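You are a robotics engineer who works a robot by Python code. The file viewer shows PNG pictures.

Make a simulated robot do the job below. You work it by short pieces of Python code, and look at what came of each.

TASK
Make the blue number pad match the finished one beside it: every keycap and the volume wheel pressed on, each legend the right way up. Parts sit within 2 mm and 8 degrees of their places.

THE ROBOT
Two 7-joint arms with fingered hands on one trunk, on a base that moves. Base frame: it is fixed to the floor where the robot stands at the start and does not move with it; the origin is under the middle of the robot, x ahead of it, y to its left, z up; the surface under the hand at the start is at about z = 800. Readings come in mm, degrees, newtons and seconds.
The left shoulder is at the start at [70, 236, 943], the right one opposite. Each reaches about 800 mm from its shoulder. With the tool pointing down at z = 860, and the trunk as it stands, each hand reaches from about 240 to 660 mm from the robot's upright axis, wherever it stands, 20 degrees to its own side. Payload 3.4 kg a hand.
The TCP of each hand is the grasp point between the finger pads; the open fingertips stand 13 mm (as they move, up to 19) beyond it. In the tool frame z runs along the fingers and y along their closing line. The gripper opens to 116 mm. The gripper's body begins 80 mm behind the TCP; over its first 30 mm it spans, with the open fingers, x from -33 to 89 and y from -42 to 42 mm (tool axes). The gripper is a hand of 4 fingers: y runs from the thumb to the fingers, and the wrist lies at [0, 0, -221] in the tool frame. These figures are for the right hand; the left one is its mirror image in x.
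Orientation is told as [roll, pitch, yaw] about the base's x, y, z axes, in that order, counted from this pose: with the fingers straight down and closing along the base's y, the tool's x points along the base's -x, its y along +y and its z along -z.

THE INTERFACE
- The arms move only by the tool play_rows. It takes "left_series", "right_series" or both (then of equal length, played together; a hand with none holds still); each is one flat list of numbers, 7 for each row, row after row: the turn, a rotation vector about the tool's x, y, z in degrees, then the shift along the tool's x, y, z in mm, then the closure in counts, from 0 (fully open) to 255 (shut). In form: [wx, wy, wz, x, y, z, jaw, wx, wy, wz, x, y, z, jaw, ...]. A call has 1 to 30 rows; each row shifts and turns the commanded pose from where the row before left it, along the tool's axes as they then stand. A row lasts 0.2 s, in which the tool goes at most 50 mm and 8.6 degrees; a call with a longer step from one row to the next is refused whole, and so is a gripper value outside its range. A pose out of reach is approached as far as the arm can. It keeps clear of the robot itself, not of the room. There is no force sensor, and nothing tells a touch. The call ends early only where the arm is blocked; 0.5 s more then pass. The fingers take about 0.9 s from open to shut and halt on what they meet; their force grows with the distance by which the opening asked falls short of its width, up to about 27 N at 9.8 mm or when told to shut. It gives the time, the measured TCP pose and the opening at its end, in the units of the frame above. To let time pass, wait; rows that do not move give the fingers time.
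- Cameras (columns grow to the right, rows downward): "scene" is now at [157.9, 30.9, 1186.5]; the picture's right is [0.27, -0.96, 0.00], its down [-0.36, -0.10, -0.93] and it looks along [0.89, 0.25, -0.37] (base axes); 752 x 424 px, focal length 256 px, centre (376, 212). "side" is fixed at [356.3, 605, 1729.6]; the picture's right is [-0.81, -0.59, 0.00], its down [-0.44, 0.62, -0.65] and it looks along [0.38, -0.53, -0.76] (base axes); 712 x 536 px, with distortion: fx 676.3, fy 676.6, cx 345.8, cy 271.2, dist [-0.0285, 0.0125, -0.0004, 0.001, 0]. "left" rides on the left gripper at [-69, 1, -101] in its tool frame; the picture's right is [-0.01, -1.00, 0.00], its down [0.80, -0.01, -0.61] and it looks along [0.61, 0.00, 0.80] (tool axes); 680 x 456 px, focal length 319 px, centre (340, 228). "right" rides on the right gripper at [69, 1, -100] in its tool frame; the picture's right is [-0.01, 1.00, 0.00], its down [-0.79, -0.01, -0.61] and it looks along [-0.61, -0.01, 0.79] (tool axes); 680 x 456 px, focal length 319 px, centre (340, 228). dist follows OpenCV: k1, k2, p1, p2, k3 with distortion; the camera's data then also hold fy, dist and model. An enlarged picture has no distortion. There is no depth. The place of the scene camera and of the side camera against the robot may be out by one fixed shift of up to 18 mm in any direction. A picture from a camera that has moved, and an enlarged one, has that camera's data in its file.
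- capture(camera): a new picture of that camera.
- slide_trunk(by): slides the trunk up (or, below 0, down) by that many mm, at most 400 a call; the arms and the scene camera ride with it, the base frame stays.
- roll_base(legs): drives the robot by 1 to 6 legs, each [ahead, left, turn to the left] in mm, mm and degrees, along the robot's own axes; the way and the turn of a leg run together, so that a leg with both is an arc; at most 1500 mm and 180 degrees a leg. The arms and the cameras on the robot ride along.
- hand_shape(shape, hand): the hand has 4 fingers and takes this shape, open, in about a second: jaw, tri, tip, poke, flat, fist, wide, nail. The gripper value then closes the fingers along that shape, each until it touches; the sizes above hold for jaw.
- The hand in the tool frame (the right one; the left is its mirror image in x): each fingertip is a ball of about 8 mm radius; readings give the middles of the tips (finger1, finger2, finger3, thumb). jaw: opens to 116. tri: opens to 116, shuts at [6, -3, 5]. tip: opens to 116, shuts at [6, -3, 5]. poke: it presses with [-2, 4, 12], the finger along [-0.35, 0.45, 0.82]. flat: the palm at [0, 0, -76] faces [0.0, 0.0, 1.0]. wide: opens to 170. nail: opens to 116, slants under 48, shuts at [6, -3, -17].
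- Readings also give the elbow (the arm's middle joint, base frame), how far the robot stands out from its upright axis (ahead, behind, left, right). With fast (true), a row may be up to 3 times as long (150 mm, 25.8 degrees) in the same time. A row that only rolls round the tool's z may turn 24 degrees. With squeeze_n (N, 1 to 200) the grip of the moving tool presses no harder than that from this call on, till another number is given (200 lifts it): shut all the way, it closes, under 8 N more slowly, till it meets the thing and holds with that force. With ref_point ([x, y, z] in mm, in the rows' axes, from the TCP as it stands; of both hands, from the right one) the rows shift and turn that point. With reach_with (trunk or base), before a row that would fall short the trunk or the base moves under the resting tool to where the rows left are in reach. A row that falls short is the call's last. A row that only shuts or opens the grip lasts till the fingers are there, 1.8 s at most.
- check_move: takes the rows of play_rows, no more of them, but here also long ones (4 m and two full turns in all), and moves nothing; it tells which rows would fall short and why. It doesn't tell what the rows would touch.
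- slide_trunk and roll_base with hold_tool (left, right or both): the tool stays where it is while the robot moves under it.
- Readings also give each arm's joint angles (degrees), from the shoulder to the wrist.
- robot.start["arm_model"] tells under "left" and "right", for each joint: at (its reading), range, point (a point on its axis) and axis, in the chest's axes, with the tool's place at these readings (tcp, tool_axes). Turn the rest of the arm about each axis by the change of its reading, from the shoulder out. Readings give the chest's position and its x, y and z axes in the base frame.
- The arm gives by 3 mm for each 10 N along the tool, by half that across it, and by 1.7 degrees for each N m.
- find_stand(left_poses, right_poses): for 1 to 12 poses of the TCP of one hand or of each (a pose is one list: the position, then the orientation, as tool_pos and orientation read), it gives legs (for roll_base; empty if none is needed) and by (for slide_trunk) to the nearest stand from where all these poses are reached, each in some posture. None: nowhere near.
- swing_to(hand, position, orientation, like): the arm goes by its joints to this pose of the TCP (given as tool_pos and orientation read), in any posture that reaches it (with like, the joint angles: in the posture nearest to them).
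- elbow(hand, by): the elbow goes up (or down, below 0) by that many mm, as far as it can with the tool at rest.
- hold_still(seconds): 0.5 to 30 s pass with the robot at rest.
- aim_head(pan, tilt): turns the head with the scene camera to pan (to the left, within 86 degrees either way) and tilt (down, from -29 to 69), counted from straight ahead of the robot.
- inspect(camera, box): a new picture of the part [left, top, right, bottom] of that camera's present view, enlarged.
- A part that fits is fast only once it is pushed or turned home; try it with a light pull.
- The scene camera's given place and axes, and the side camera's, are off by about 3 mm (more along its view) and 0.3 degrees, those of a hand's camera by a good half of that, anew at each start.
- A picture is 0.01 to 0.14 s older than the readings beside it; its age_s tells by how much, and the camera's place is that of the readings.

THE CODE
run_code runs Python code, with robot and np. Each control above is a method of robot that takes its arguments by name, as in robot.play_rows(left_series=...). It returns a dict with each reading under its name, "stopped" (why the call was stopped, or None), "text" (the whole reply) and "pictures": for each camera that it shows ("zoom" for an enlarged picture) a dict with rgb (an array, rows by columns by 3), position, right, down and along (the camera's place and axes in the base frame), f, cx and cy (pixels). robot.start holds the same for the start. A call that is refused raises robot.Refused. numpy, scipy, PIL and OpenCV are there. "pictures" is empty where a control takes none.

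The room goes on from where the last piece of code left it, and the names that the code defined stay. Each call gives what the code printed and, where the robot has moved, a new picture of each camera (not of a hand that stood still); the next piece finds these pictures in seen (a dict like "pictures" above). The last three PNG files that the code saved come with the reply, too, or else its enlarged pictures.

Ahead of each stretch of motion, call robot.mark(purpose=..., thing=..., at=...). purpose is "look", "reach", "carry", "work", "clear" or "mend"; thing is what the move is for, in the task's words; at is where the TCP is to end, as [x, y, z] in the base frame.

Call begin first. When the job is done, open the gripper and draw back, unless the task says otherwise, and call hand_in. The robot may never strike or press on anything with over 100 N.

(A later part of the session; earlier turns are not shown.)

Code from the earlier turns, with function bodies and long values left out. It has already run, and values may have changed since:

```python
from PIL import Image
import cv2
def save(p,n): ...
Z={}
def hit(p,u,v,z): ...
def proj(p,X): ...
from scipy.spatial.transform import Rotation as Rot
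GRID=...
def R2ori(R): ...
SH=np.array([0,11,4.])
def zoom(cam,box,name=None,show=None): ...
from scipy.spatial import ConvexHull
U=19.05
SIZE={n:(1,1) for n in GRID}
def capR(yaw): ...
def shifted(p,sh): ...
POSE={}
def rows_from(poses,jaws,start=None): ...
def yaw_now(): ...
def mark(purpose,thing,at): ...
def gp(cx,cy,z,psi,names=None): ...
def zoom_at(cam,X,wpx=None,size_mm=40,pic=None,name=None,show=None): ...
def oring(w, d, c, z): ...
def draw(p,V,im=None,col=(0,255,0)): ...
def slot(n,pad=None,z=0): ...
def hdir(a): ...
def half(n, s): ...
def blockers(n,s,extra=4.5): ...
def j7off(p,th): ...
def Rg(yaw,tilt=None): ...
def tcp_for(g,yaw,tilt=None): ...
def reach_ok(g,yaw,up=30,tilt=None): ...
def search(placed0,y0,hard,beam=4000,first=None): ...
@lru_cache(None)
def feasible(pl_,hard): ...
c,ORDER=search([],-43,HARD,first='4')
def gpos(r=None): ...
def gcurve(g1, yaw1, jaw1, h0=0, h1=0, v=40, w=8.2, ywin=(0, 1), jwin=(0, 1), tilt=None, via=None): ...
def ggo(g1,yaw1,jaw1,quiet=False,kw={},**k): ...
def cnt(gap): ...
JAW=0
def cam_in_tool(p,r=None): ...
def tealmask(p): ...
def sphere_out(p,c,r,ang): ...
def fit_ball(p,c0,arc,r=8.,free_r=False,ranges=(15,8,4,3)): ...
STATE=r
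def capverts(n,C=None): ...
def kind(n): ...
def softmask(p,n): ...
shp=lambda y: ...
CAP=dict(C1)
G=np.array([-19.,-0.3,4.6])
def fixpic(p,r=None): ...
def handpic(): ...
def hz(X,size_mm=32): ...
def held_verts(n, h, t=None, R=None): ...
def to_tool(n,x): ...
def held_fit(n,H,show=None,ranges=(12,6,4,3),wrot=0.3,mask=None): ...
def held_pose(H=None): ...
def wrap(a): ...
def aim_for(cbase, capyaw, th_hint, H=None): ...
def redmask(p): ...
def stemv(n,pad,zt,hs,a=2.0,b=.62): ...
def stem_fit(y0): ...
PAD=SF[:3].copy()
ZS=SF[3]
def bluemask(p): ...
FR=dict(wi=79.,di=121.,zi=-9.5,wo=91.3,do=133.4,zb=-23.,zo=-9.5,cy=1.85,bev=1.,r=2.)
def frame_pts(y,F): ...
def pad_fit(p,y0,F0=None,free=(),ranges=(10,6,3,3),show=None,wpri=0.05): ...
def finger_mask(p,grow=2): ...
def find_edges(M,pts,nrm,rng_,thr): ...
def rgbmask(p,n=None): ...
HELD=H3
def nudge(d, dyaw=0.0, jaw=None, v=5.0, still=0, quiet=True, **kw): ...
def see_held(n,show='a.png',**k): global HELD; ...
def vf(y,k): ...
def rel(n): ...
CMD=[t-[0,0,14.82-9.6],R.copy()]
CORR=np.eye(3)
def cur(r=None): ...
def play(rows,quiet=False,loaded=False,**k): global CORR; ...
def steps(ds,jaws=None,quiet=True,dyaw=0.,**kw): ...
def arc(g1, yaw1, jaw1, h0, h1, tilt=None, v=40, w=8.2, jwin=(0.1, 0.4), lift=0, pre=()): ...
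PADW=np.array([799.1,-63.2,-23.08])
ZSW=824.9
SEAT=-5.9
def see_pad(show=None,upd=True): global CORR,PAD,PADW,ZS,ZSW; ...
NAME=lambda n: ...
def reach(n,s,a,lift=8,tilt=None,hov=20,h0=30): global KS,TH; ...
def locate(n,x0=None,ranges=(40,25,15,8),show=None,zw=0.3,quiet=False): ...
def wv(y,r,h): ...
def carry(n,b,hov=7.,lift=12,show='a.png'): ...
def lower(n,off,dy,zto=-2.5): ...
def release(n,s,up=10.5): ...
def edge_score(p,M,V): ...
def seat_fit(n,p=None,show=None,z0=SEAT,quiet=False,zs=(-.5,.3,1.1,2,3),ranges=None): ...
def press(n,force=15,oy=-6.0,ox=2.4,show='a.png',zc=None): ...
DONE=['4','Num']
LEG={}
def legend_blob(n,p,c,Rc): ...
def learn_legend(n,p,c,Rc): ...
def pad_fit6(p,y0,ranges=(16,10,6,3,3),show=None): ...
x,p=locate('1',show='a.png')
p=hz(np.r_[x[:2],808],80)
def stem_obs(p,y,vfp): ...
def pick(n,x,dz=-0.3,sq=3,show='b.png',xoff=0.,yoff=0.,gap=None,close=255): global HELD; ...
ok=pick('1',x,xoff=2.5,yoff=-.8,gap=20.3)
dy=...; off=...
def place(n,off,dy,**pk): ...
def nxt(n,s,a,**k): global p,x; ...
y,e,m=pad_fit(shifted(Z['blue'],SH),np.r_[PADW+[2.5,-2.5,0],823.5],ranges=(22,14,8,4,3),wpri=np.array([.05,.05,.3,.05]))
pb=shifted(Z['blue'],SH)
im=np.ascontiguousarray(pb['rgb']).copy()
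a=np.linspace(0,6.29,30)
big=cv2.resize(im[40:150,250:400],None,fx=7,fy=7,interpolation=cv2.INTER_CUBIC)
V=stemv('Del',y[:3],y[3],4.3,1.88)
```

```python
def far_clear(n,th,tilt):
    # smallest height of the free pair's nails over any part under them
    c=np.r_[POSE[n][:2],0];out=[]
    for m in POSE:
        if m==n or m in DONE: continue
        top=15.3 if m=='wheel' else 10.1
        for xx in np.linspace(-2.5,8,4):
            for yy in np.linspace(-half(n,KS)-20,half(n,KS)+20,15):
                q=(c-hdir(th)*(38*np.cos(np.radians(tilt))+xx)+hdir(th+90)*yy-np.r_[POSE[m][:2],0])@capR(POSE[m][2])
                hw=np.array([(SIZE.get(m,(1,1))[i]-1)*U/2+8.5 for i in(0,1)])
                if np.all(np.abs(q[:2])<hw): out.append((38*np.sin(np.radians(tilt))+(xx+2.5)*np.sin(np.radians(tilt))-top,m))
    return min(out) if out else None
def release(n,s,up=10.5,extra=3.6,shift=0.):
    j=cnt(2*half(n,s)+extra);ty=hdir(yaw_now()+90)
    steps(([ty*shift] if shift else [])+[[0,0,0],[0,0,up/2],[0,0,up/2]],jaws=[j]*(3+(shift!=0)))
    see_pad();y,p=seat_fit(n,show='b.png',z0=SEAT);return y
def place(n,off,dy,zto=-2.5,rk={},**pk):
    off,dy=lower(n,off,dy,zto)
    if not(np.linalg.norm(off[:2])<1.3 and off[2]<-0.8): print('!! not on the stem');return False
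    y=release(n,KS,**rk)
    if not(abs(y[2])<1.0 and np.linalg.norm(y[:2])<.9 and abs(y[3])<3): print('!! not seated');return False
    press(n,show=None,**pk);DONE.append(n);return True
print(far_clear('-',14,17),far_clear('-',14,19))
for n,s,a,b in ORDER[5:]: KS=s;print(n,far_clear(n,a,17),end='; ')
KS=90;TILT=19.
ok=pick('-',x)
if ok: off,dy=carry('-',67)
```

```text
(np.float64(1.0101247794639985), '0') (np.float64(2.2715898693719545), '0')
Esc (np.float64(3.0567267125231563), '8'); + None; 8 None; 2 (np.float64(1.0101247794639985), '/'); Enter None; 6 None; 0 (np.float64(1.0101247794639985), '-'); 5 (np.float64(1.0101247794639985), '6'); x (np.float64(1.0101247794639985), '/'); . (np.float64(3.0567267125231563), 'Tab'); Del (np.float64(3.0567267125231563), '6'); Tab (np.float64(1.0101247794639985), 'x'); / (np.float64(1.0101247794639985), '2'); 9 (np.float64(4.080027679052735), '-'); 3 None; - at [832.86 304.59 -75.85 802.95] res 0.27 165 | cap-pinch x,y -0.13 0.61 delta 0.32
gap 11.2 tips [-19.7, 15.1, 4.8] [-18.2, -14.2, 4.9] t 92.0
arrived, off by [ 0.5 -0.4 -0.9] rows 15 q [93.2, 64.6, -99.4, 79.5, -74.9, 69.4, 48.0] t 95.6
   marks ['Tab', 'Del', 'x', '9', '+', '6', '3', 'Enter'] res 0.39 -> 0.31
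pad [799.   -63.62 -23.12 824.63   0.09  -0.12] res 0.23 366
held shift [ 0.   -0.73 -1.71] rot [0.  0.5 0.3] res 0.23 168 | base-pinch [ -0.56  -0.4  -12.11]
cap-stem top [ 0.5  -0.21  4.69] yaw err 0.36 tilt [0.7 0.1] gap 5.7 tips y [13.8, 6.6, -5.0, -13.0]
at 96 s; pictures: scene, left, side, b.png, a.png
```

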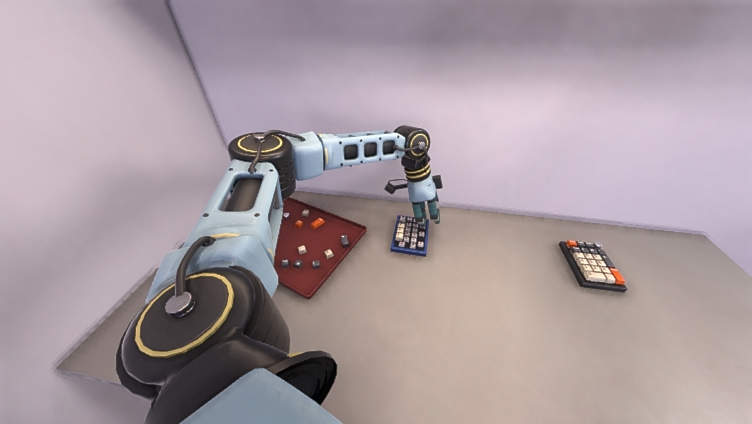

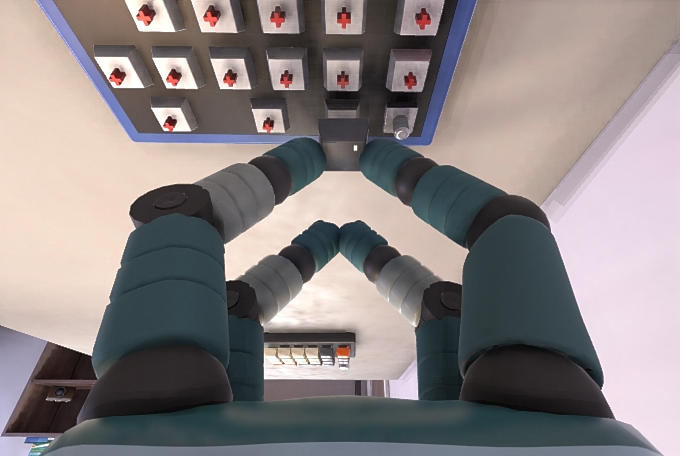

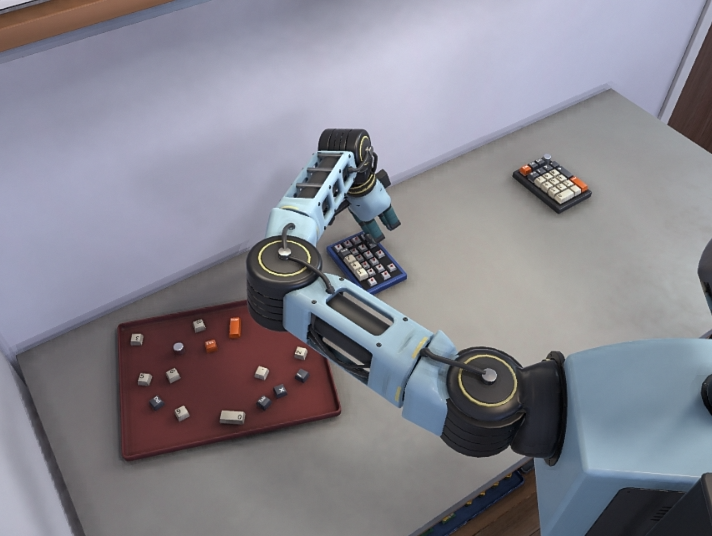

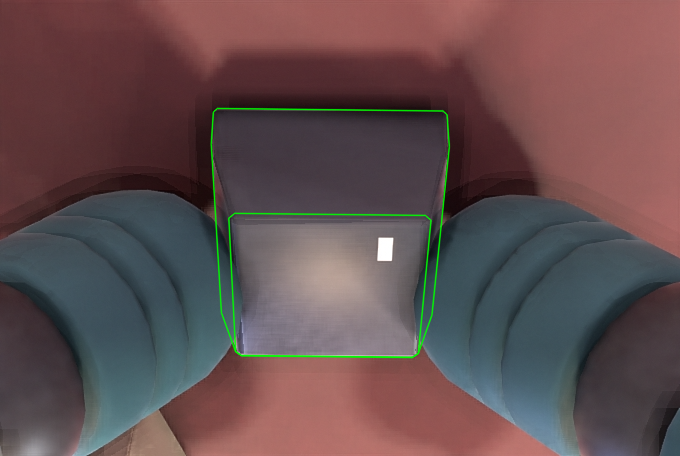

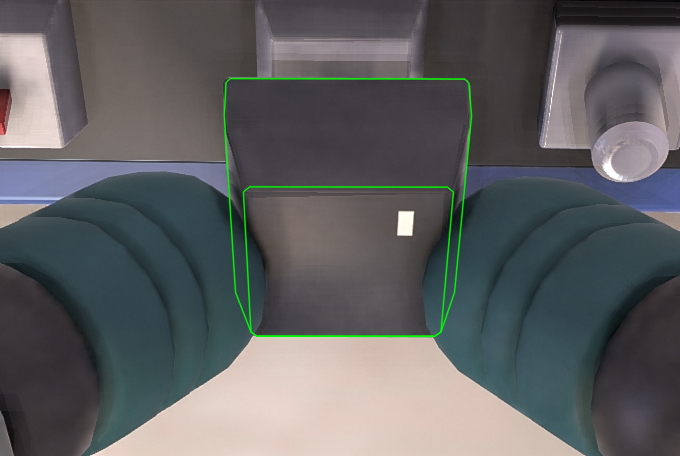

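```python
if place('-',off,dy,zto=-2.3,rk=dict(extra=2.8,shift=.6)):
    TILT=17.;nxt('Esc',180,145)
```

```text
marks ['Tab', 'Del', 'x', '9', '+', '5', 'Enter', '.'] res 0.54 -> 0.33
pad [797.92 -63.   -23.15 824.54   0.16  -0.11] res 0.23 359
held shift [0.08 0.4  0.33] rot [ 1.1 -0.1 -0.2] res 0.25 171 | base-pinch [ -0.46  -0.03 -11.78]
cap-stem top [ 0.   -0.54 -0.99] yaw err 0.22 tilt [ 0.5 -0.9] gap 5.7 tips y [13.8, 6.6, -5.0, -13.0]
   marks ['Del', 'x', '9', '+', '6', '3', 'Enter'] res 0.45 -> 0.18
pad [798.93 -64.41 -23.06 824.63   0.11  -0.15] res 0.22 375
- seat: xy [-0.1  -0.21] z-stem top -5.93 yaw -0.9 res 0.25 249
   marks ['Del', 'x', '9', '+', '6', '3', '.'] res 0.35 -> 0.19
pad [799.15 -63.75 -23.18 825.36   0.07  -0.07] res 0.23 380
pressed: pinch [ 2.2  -5.22 15.46] force about 17 tips [-18.4, 5.6, 5.9] [-17.9, -6.2, 5.2] t 100.4
arrived, off by [ 0.3  0.5 -0.2] rows 14 q [97.1, 116.3, -99.4, 99.6, -96.0, 70.7, 98.9] t 103.6
Esc at [905.8  236.84 -34.6  802.54] res 0.32 235 | cap-pinch x,y -0.13 -0.22 delta 20.95
   legend Esc (array([-0.65,  3.16, 10.08]), np.float64(23.47))
at 104 s; pictures: scene, left, side, a.png, b.png, c.png
```

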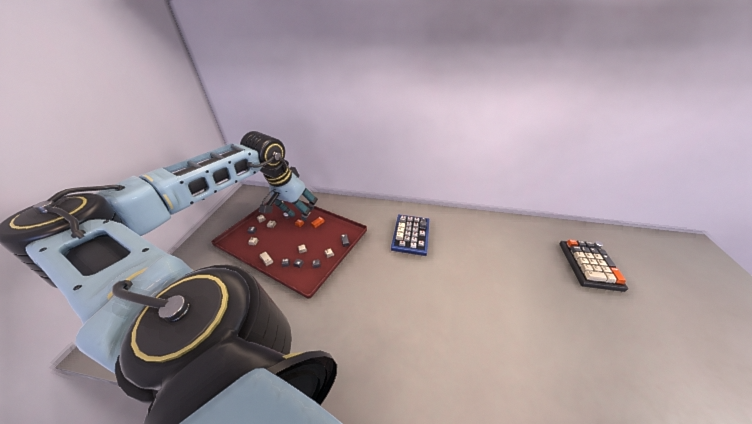

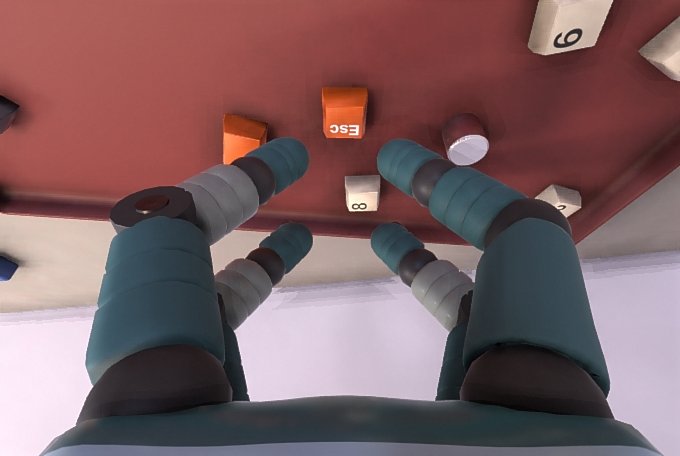

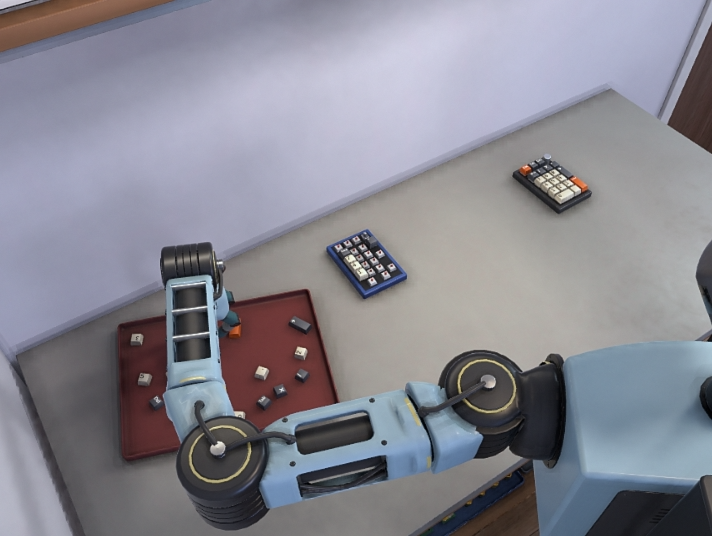

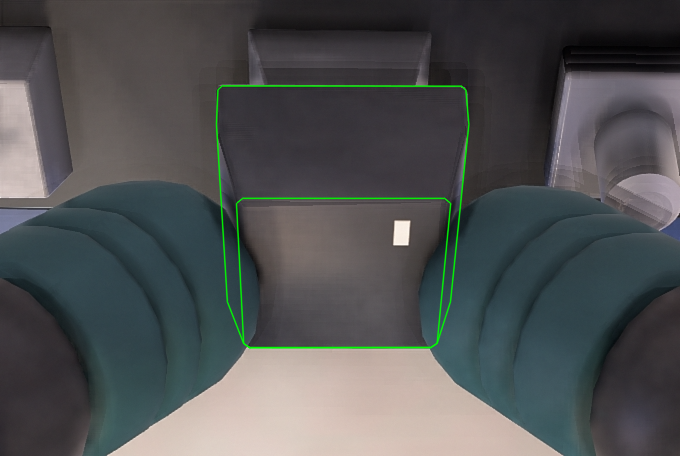

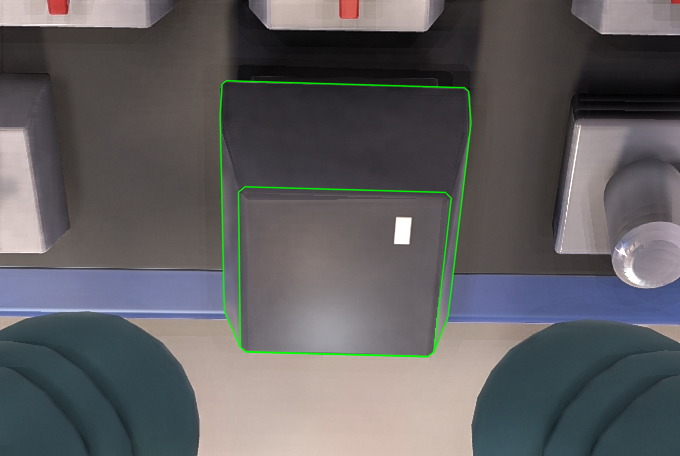

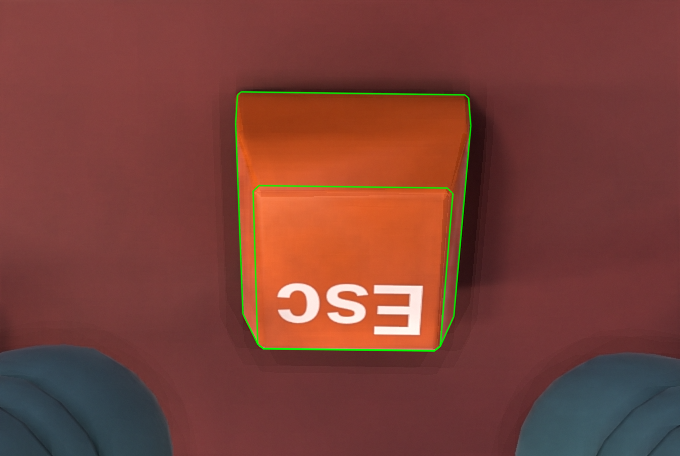

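```python
ok=pick('Esc',x)
if ok:
    off,dy=carry('Esc',157)
    for n in('-','Num'): seat_fit(n,show='c.png' if n=='-' else None)
```

```text
Esc at [904.02 236.11 -33.94 803.72] res 0.13 182 | cap-pinch x,y -0.44 0.79 delta 0.85
gap 10.5 tips [-19.5, 15.6, 5.6] [-19.5, -13.9, 5.1] t 105.5
arrived, off by [-0.3  0.3  0.2] rows 12 q [94.5, 68.8, -100.0, 88.2, -102.7, 74.7, 147.3] t 108.5
Traceback (most recent call last):
  File "code59", line 63, in see_pad
    CORR=np.eye(3);p=hz(np.r_[PADW[:2],815],140)
                     ~~^^^^^^^^^^^^^^^^^^^^^^^^^
  File "code32", line 8, in hz
    def hz(X,size_mm=32): return fixpic(zoom_at('left',X,size_mm=size_mm,pic=handpic()))
                                        ~~~~~~~^^^^^^^^^^^^^^^^^^^^^^^^^^^^^^^^^^^^^^^^
  File "code20", line 7, in zoom_at
    return zoom(cam,[c[0]-hw,c[1]-hh,c[0]+hw,c[1]+hh],name,show)
  File "code12", line 4, in zoom
    p=robot.inspect(camera=cam,box=[int(round(b)) for b in box])['pictures']['zoom']
      ~~~~~~~~~~~~~^^^^^^^^^^^^^^^^^^^^^^^^^^^^^^^^^^^^^^^^^^^^^
Refused: -81 is not a number from 0 to 680
at 108 s; pictures: scene, left, side, b.png
```

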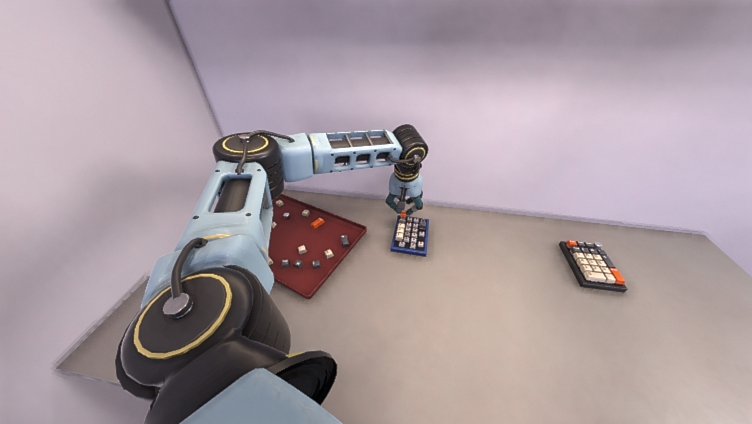

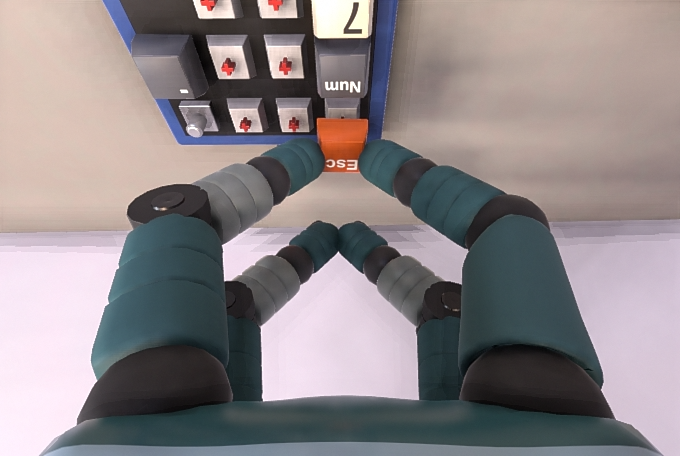

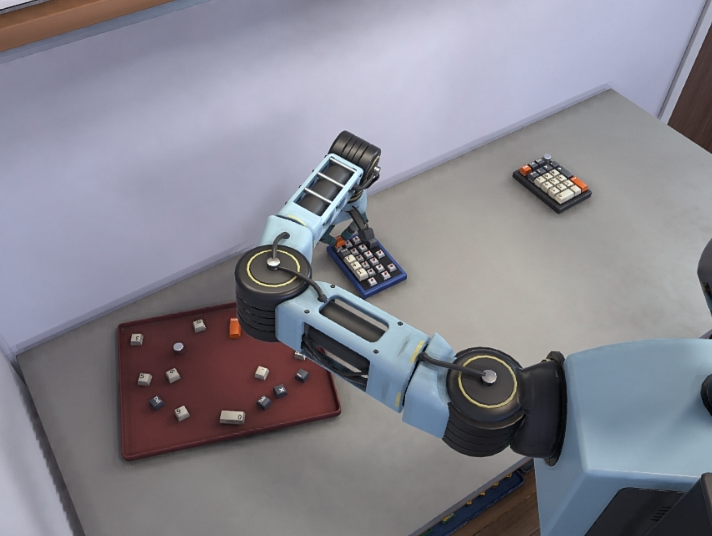

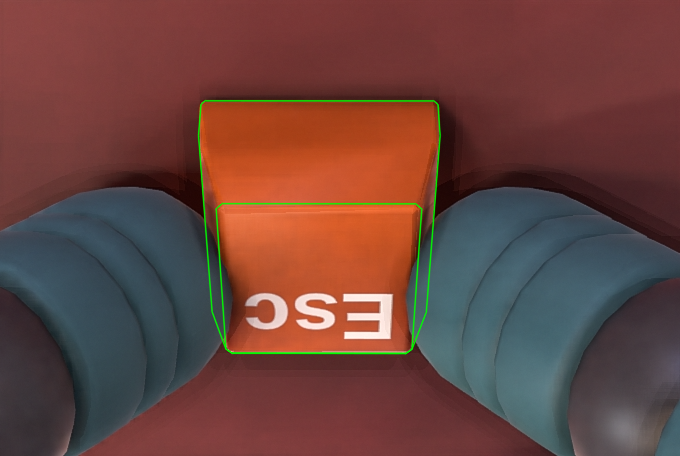

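```python
def pad_pic():
    hp=handpic();a=np.linspace(0,1,30)[:,None];I,O=frame_pts(np.r_[PADW,ZSW],dict(FR,wi=96,di=138))
    P=proj(hp,np.concatenate([I[i]*(1-a)+I[(i+1)%4]*a for i in range(4)]+[O]));P=P[(P[:,1]>-5)&(P[:,1]<330)]
    lo=np.clip(P.min(0)-6,0,[680,456]);hi=np.clip(P.max(0)+6,0,[680,456])
    hw=min(340,max((hi[0]-lo[0])/2,(hi[1]-lo[1])/2*680/456));hh=hw*456/680;c=np.clip((lo+hi)/2,[hw,hh],[680-hw,456-hh])
    return fixpic(zoom('left',[c[0]-hw,c[1]-hh,c[0]+hw,c[1]+hh]))
def see_pad(show=None,upd=True):
    global PAD,ZS,CORR,PADW,ZSW
    CORR=np.eye(3);p=pad_pic()
    y,e,m=pad_fit6(p,np.r_[PADW,ZSW],ranges=(22,14,8,4,3,3),show=show);print('pad',y.round(2),'res',round(e,2),m)
    PAD=y[:3].copy();ZS=y[3];CORR=Rot.from_rotvec(-np.radians([y[4],y[5],0])).as_matrix()
    if upd and e<.3: PADW+=.15*(PAD-PADW);ZSW+=.15*(ZS-ZSW)
    return p
see_pad('b.png');off,dy=see_held('Esc','a.png',ranges=(22,14,9,6,4,3))
for n in('-','Num'): seat_fit(n,show='c.png' if n=='-' else None)
```

```text
marks ['Tab', 'Del', 'Num', '/', 'x', '-'] res 1.19 -> 1.03
pad [799.18 -62.82 -23.1  824.81   0.03  -0.03] res 0.15 454
held shift [ 0.2  -0.14 -0.36] rot [ 0.   1.3 -1.4] res 0.17 176 | base-pinch [ -0.5   -0.62 -11.29]
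cap-stem top [-0.43 -0.08  6.85] yaw err -1.49 tilt [ 1.1 -0.3] gap 6.7 tips y [13.7, 8.0, -5.3, -13.6]
- seat: xy [0.01 0.1 ] z-stem top -5.71 yaw -0.8 res 0.28 274
Num seat: xy [ 0.14 -0.02] z-stem top -5.95 yaw -0.1 res 0.3 215
at 108 s; pictures: b.png, a.png, c.png
```

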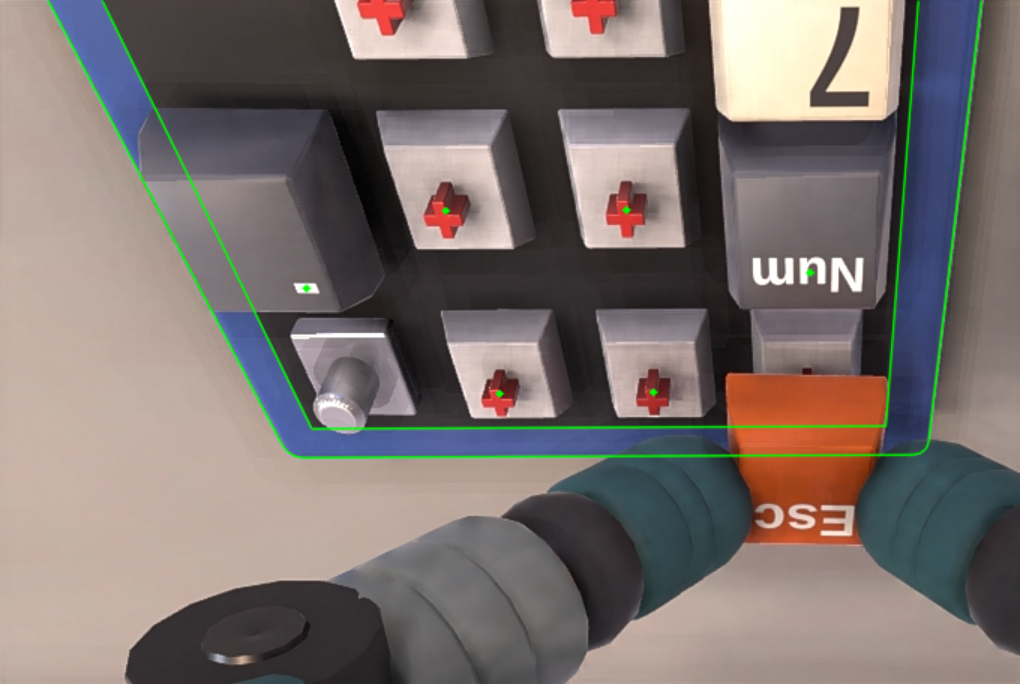

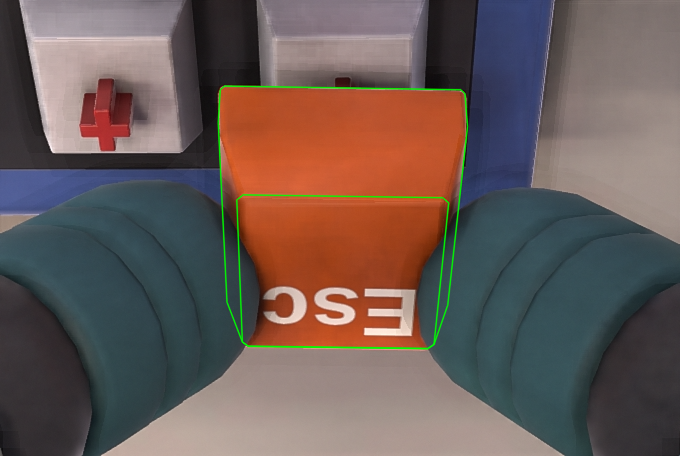

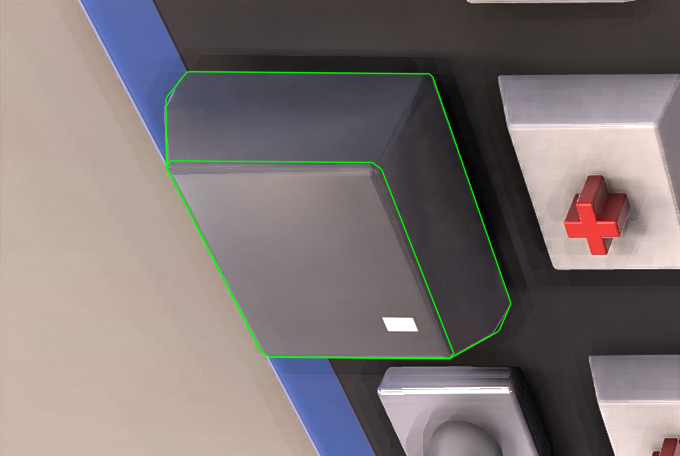

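```python
if place('Esc',off,dy):
    nxt('+',180,184)
    p=hz(np.r_[x[:2],808],90);save(p,'a.png')
```

```text
marks ['Del', 'Num', '/', 'x', '-'] res 1.29 -> 1.17
pad [798.03 -63.45 -23.11 825.58  -0.    -0.06] res 0.15 406
held shift [-0.11  0.02  0.04] rot [ 0.5  1.5 -0.2] res 0.2 179 | base-pinch [ -0.57  -0.59 -11.25]
cap-stem top [-0.52 -0.52 -2.21] yaw err -0.12 tilt [ 2.5 -0.9] gap 6.7 tips y [13.7, 8.0, -5.3, -13.6]
   marks ['Tab', 'Del', 'Num', '/', 'x', '-'] res 1.15 -> 1.02
pad [798.8  -62.42 -23.13 824.44   0.01  -0.11] res 0.19 512
Esc seat: xy [ 0.23 -0.08] z-stem top -6.26 yaw 0.2 res 0.52 249
   marks ['Tab', 'Del', 'Num', '/', 'x', '-'] res 1.12 -> 0.99
pad [799.47 -63.47 -23.05 825.6    0.02  -0.05] res 0.14 481
pressed: pinch [ 2.61 -5.15 14.51] force about 14 tips [-19.0, 6.2, 4.1] [-17.9, -6.5, 4.1] t 113.1
arrived, off by [ 0.3 -0.5 -0.2] rows 9 q [98.4, 102.6, -103.7, 120.3, -111.4, 83.4, 172.6] t 115.4
+ at [812.36 116.24   3.73 803.55] res 0.25 230 | cap-pinch x,y 0.04 -1.13 delta 20.01
   legend + (array([-2.47, 12.46, 10.08]), np.float64(15.12))
at 115 s; pictures: scene, left, side, b.png, c.png, a.png
```

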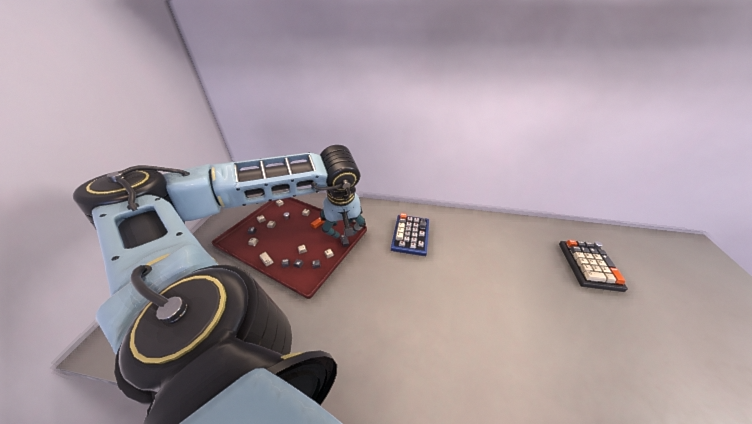

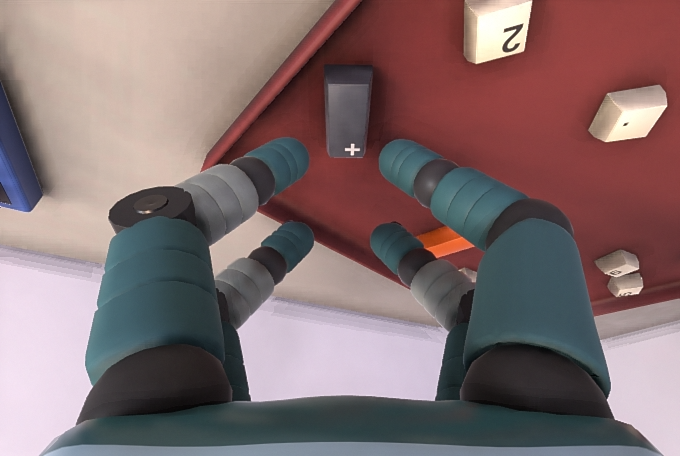

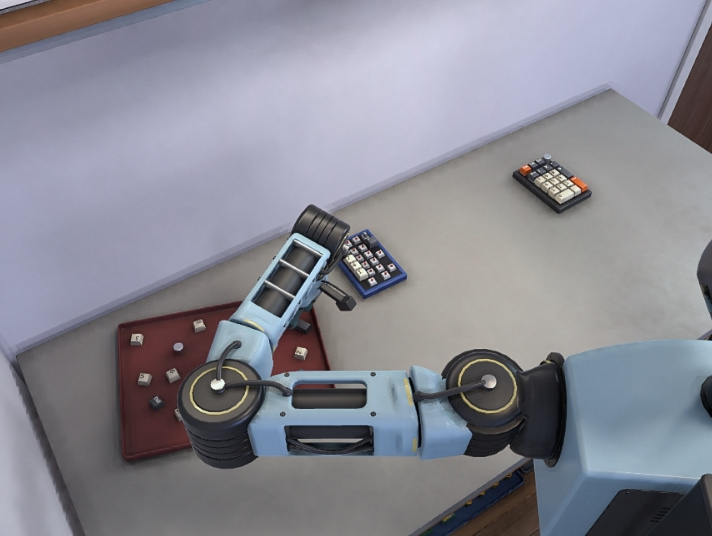

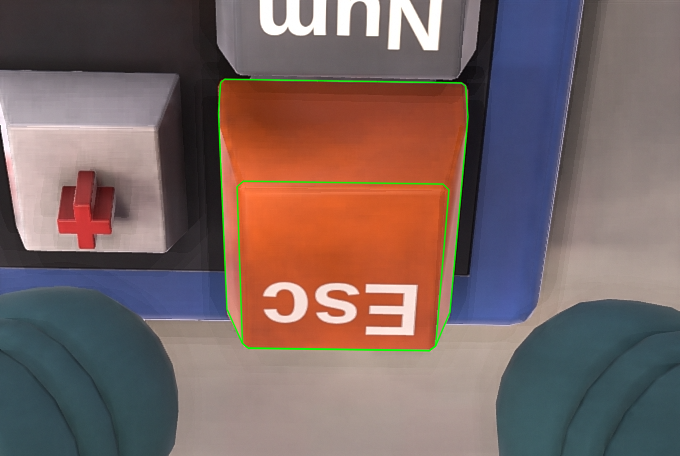

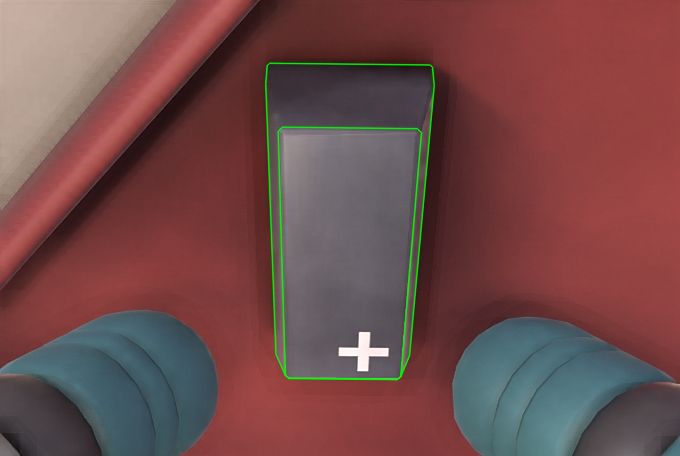

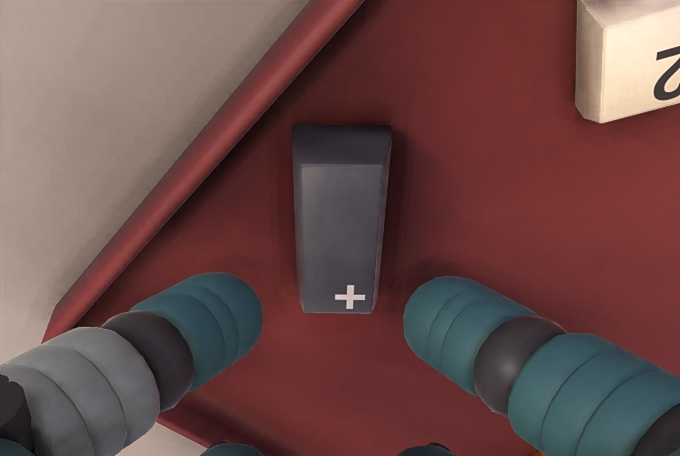

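```python
A,B=hit(p,362,0,x[3]+9),hit(p,90,300,x[3]+9);u=(B-A)/np.linalg.norm(B-A);nr=np.array([u[1],-u[0],0]);dist=(A-np.r_[x[:2],A[2]])@nr;nr*=np.sign(dist)
print('rim',abs(dist),'along y',nr@hdir(yaw_now()+90),'toward camera',nr@hdir(yaw_now()))
ok=pick('+',x,gap=20.3,yoff=-.5,xoff=-.5)
if ok: off,dy=carry('+',157,hov=8)
```

```text
rim 26.932661965158946 along y 0.7135626958707604 toward camera 0.700591378095429
+ at [810.52 116.46   6.22 804.95] res 0.23 181 | cap-pinch x,y -1.15 1.25 delta 0.54
gap 8.2 tips [-18.9, 16.4, 4.0] [-19.1, -14.5, 5.4] t 118.5
arrived, off by [0.7 0.1 0.6] rows 10 q [107.6, 63.3, -116.0, 97.4, -99.6, 72.3, 159.9] t 121.1
   marks ['Del', '7', '8', '4', '5', '6', '1', '2', '3'] res 1.15 -> 1.06
pad [799.63 -63.75 -23.13 825.72   0.06  -0.02] res 0.18 428
held shift [-0.02  0.38 -0.18] rot [ 1.  -0.6  0.1] res 0.14 174 | base-pinch [ -1.64  -0.27 -10.79]
cap-stem top [-0.18  1.23  7.52] yaw err 0.06 tilt [-0.3 -0.9] gap 7.1 tips y [15.2, 6.4, -6.8, -12.5]
at 121 s; pictures: scene, left, side, b.png, a.png
```

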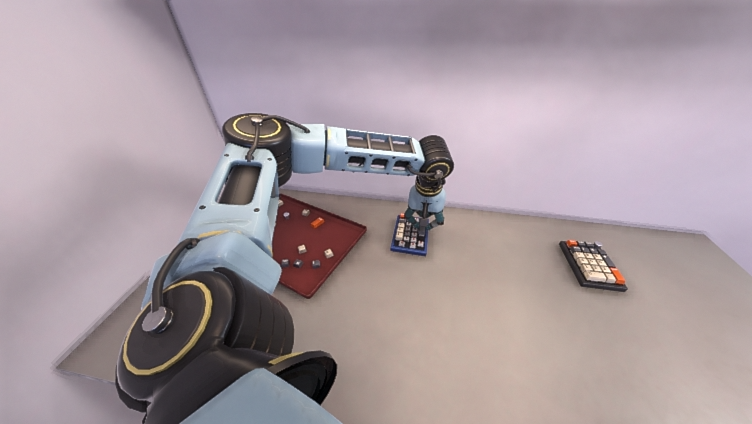

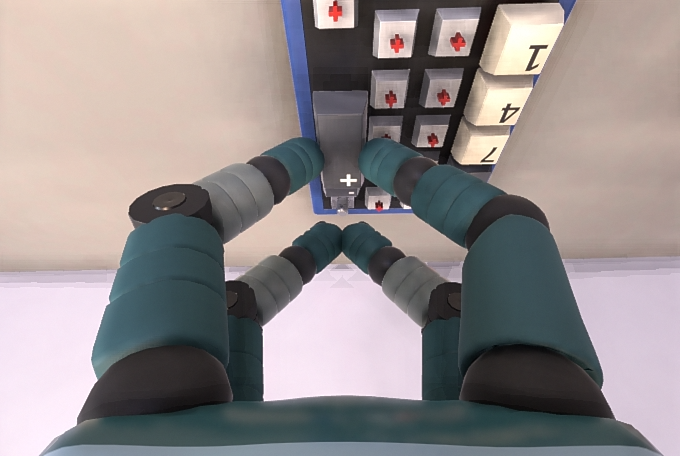

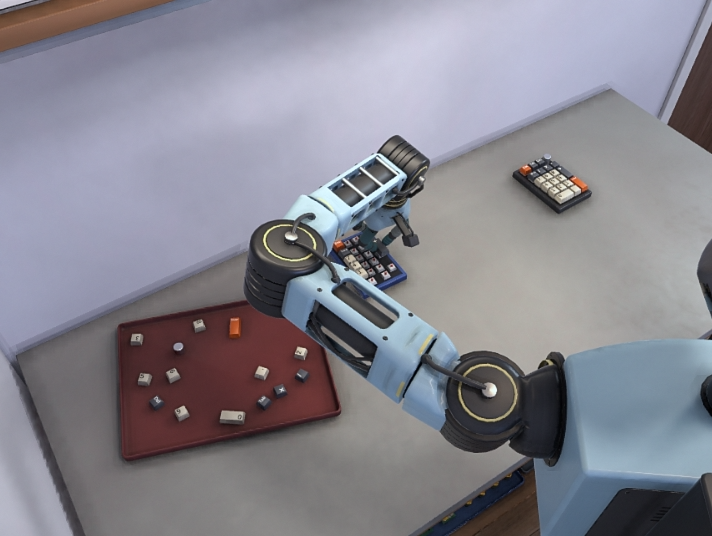

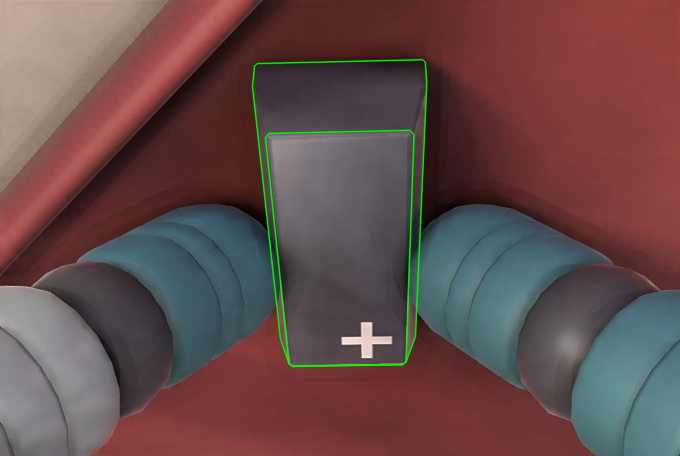

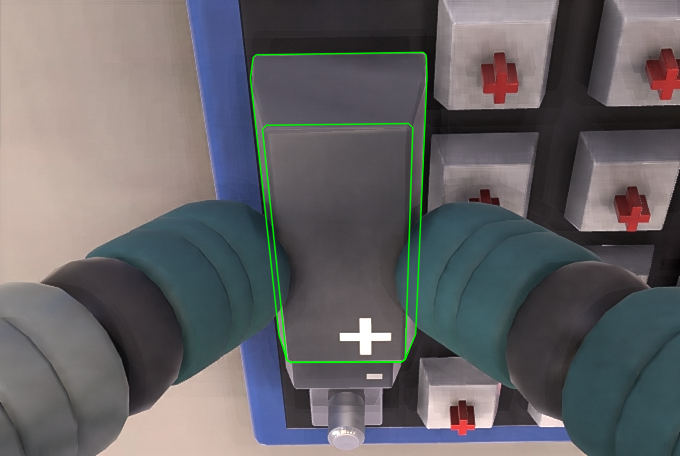

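```python
ok=place('+',off,dy,zto=-3.5)
seat_fit('+',show='c.png',zs=(0,.6));
```

```text
marks ['Del', '-', '8', '4', '5', '6', '1', '2', '3'] res 1.08 -> 0.99
pad [798.21 -63.24 -22.95 825.08   0.05  -0.06] res 0.15 373
held shift [-0.16  0.2   0.46] rot [ 1.1  1.6 -0.2] res 0.12 172 | base-pinch [ -1.79  -0.08 -10.33]
cap-stem top [-0.   -0.31 -2.41] yaw err -0.08 tilt [ 1.2 -2. ] gap 7.1 tips y [13.9, 6.2, -6.8, -12.5]
   marks ['Del', '-', '7', '8', '4', '5', '6', '1', '2', '3'] res 1.19 -> 1.16
pad [798.61 -62.78 -22.93 824.89   0.08  -0.1 ] res 0.18 459
+ seat: xy [ 0.04 -0.07] z-stem top -5.67 yaw -0.6 res 0.16 237
   marks ['Del', '7', '8', '4', '5', '6', '1', '2', '3'] res 1.31 -> 1.03
pad [798.78 -62.62 -23.   825.57   0.27  -0.22] res 0.18 437
pressed: pinch [ 2.76 -4.17 15.28] force about 16 tips [-19.0, 5.8, 5.5] [-19.2, -5.5, 5.1] t 125.6
+ seat: xy [-0.6   0.66] z-stem top -4.44 yaw -0.3 res 0.2 160
at 126 s; pictures: scene, left, side, a.png, b.png, c.png
```

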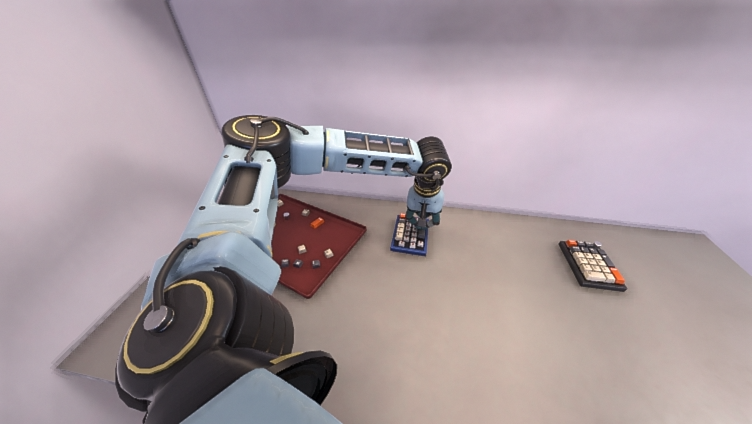

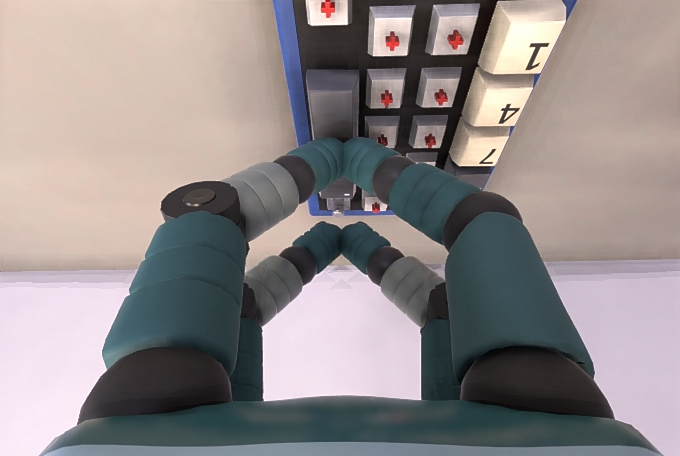

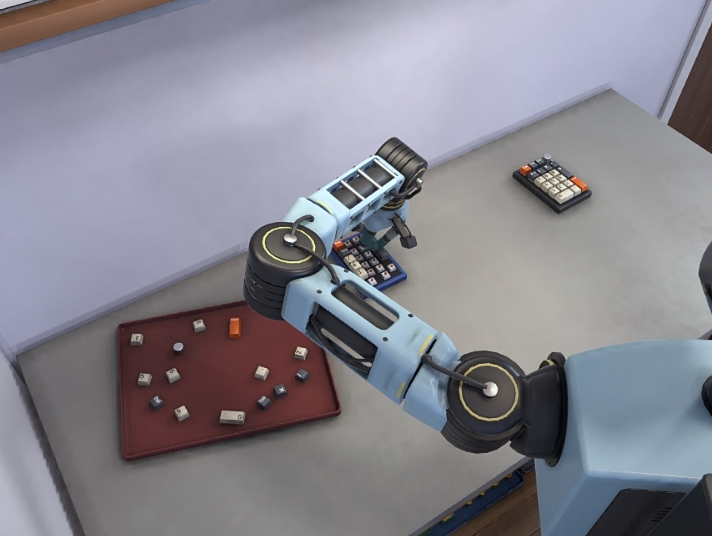

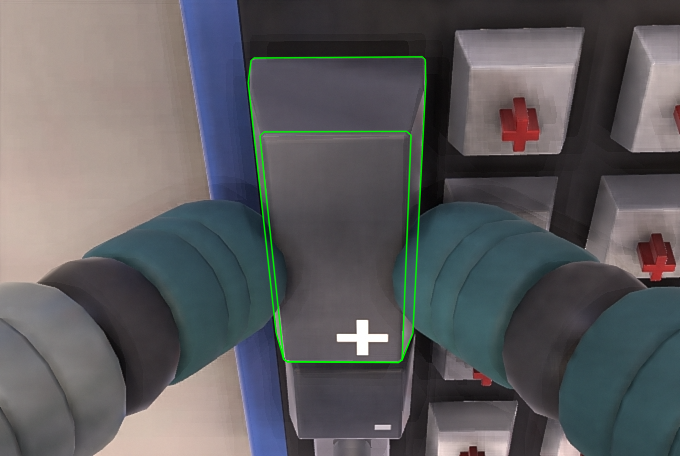

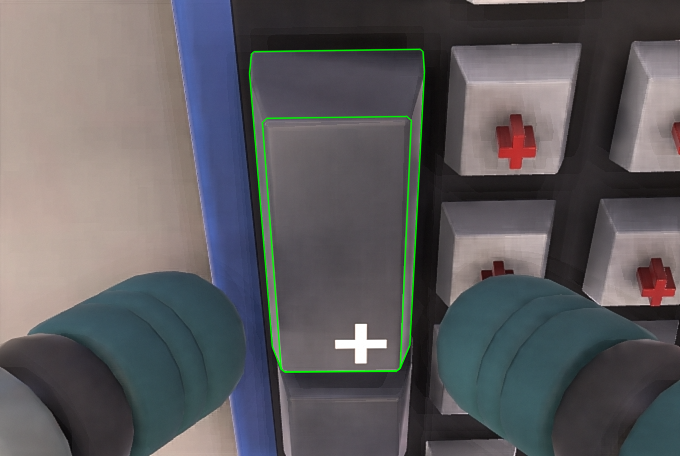

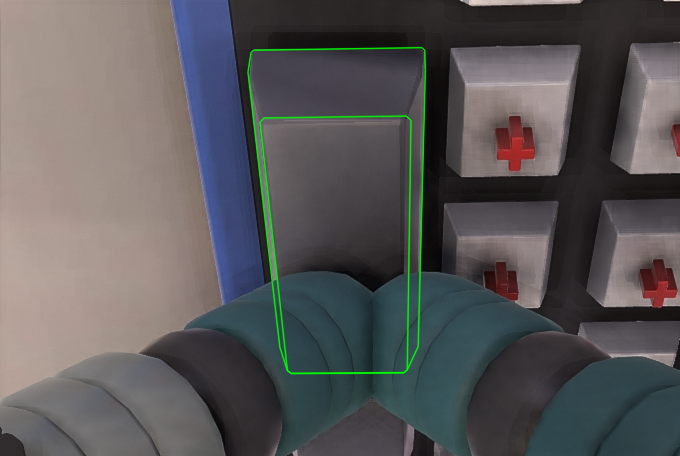

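```python
d=rel('+');j=cnt(20)
mark('work','keycap +',tcp_for(slot('+',z=ZS+5.3),yaw_now()))
steps([[0,0,7.5],[-d[0],-d[1],0],[0,0,0],[0,0,-6],[0,0,-4],[0,0,5.3-(10.4+7.5-10)],[0,0,0],[0,0,0]],jaws=[255,cnt(3),j,j,j,j,j,255],squeeze_n=3,loaded=True)
see_pad(upd=False);d0=rel('+');print(d0,STATE['left_fingertips']);y0,_=seat_fit('+',show='a.png',zs=(-.4,0,.6))
steps([[0,0,0],[0,0,1.25],[0,0,1.25]],loaded=True)
see_pad(upd=False);d1=rel('+');print(d1,STATE['left_fingertips']);y1,_=seat_fit('+',show='b.png',zs=(0,.6,1.3,2,2.7))
```

```text
marks ['+', '4', '5', '6', '3'] res 3.11 -> 1.22
pad [799.1  -62.27 -23.05 825.35   0.06  -0.07] res 0.14 335
[-0.04858161  1.50084288  5.95862463] [[-19.2, 14.2, 4.9], [18.6, 7.4, 4.0], [19.2, -5.3, 3.7], [-18.9, -12.8, 5.1]]
+ seat: xy [-0.08  0.09] z-stem top -5.31 yaw -0.2 res 0.15 167
   marks ['Del', '-', '4', '5', '6', '1', '2', '3', 'Enter'] res 1.12 -> 1.02
pad [799.05 -63.76 -23.01 824.77  -0.    -0.12] res 0.12 370
[0.40484334 1.28991735 8.00753728] [[-19.2, 14.2, 4.9], [18.6, 7.4, 4.0], [19.2, -5.3, 3.7], [-18.9, -12.8, 5.1]]
+ seat: xy [-0.04  0.05] z-stem top -5.42 yaw -0.3 res 0.13 168
at 130 s; pictures: scene, left, side, a.png, b.png
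```

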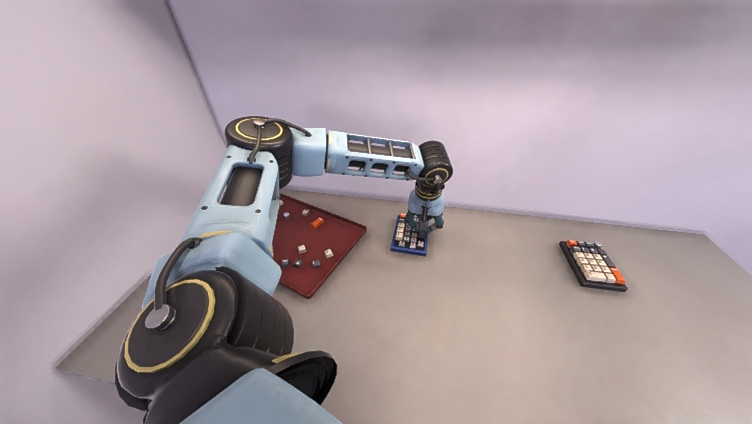

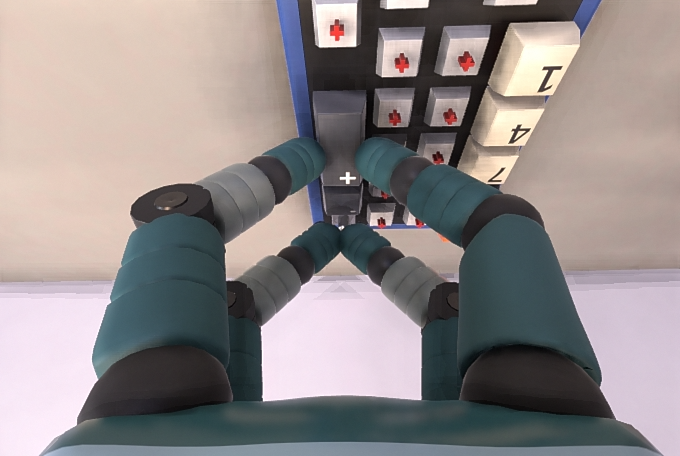

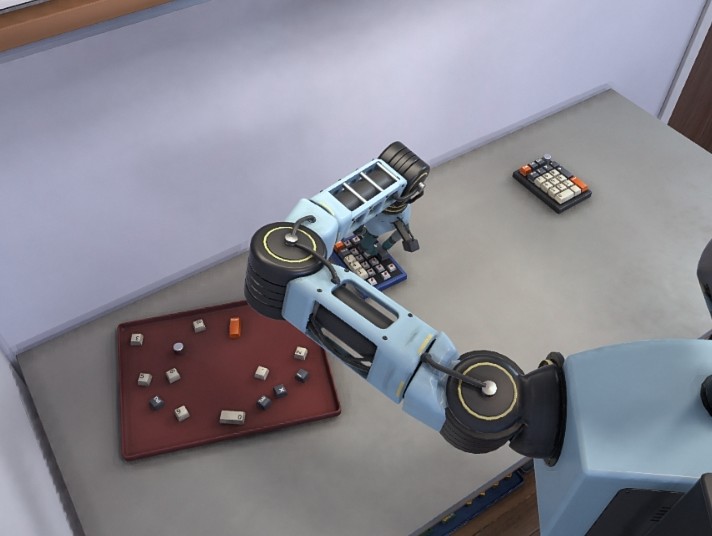

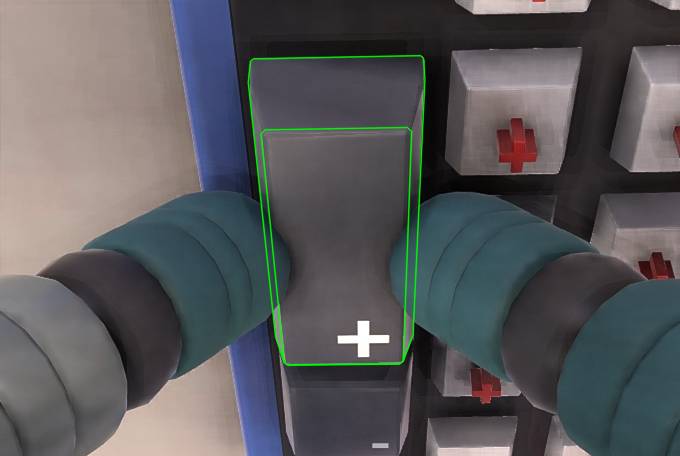

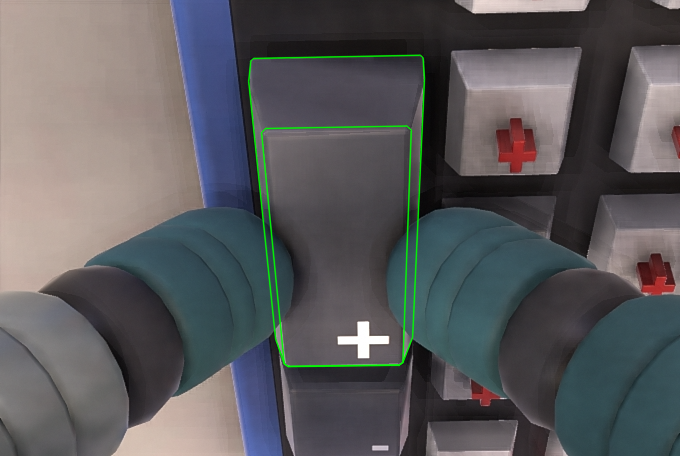

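```python
mark('clear','keycap +',cur()[0]+[0,0,14])
steps([[0,0,0]],jaws=[cnt(19)])
nxt('8',270,149)
```

```text
arrived, off by [-0.3 -0.4  0.6] rows 13 q [113.6, 107.9, -111.5, 87.4, -100.1, 73.7, 100.0] t 134.1
8 at [ 950.06  217.77 -120.5   802.89] res 0.21 235 | cap-pinch x,y 0.02 -0.54 delta 21.48
   legend 8 (array([-3.43,  1.99, 10.08]), np.float64(25.68))
at 134 s; pictures: scene, left, side, c.png
```

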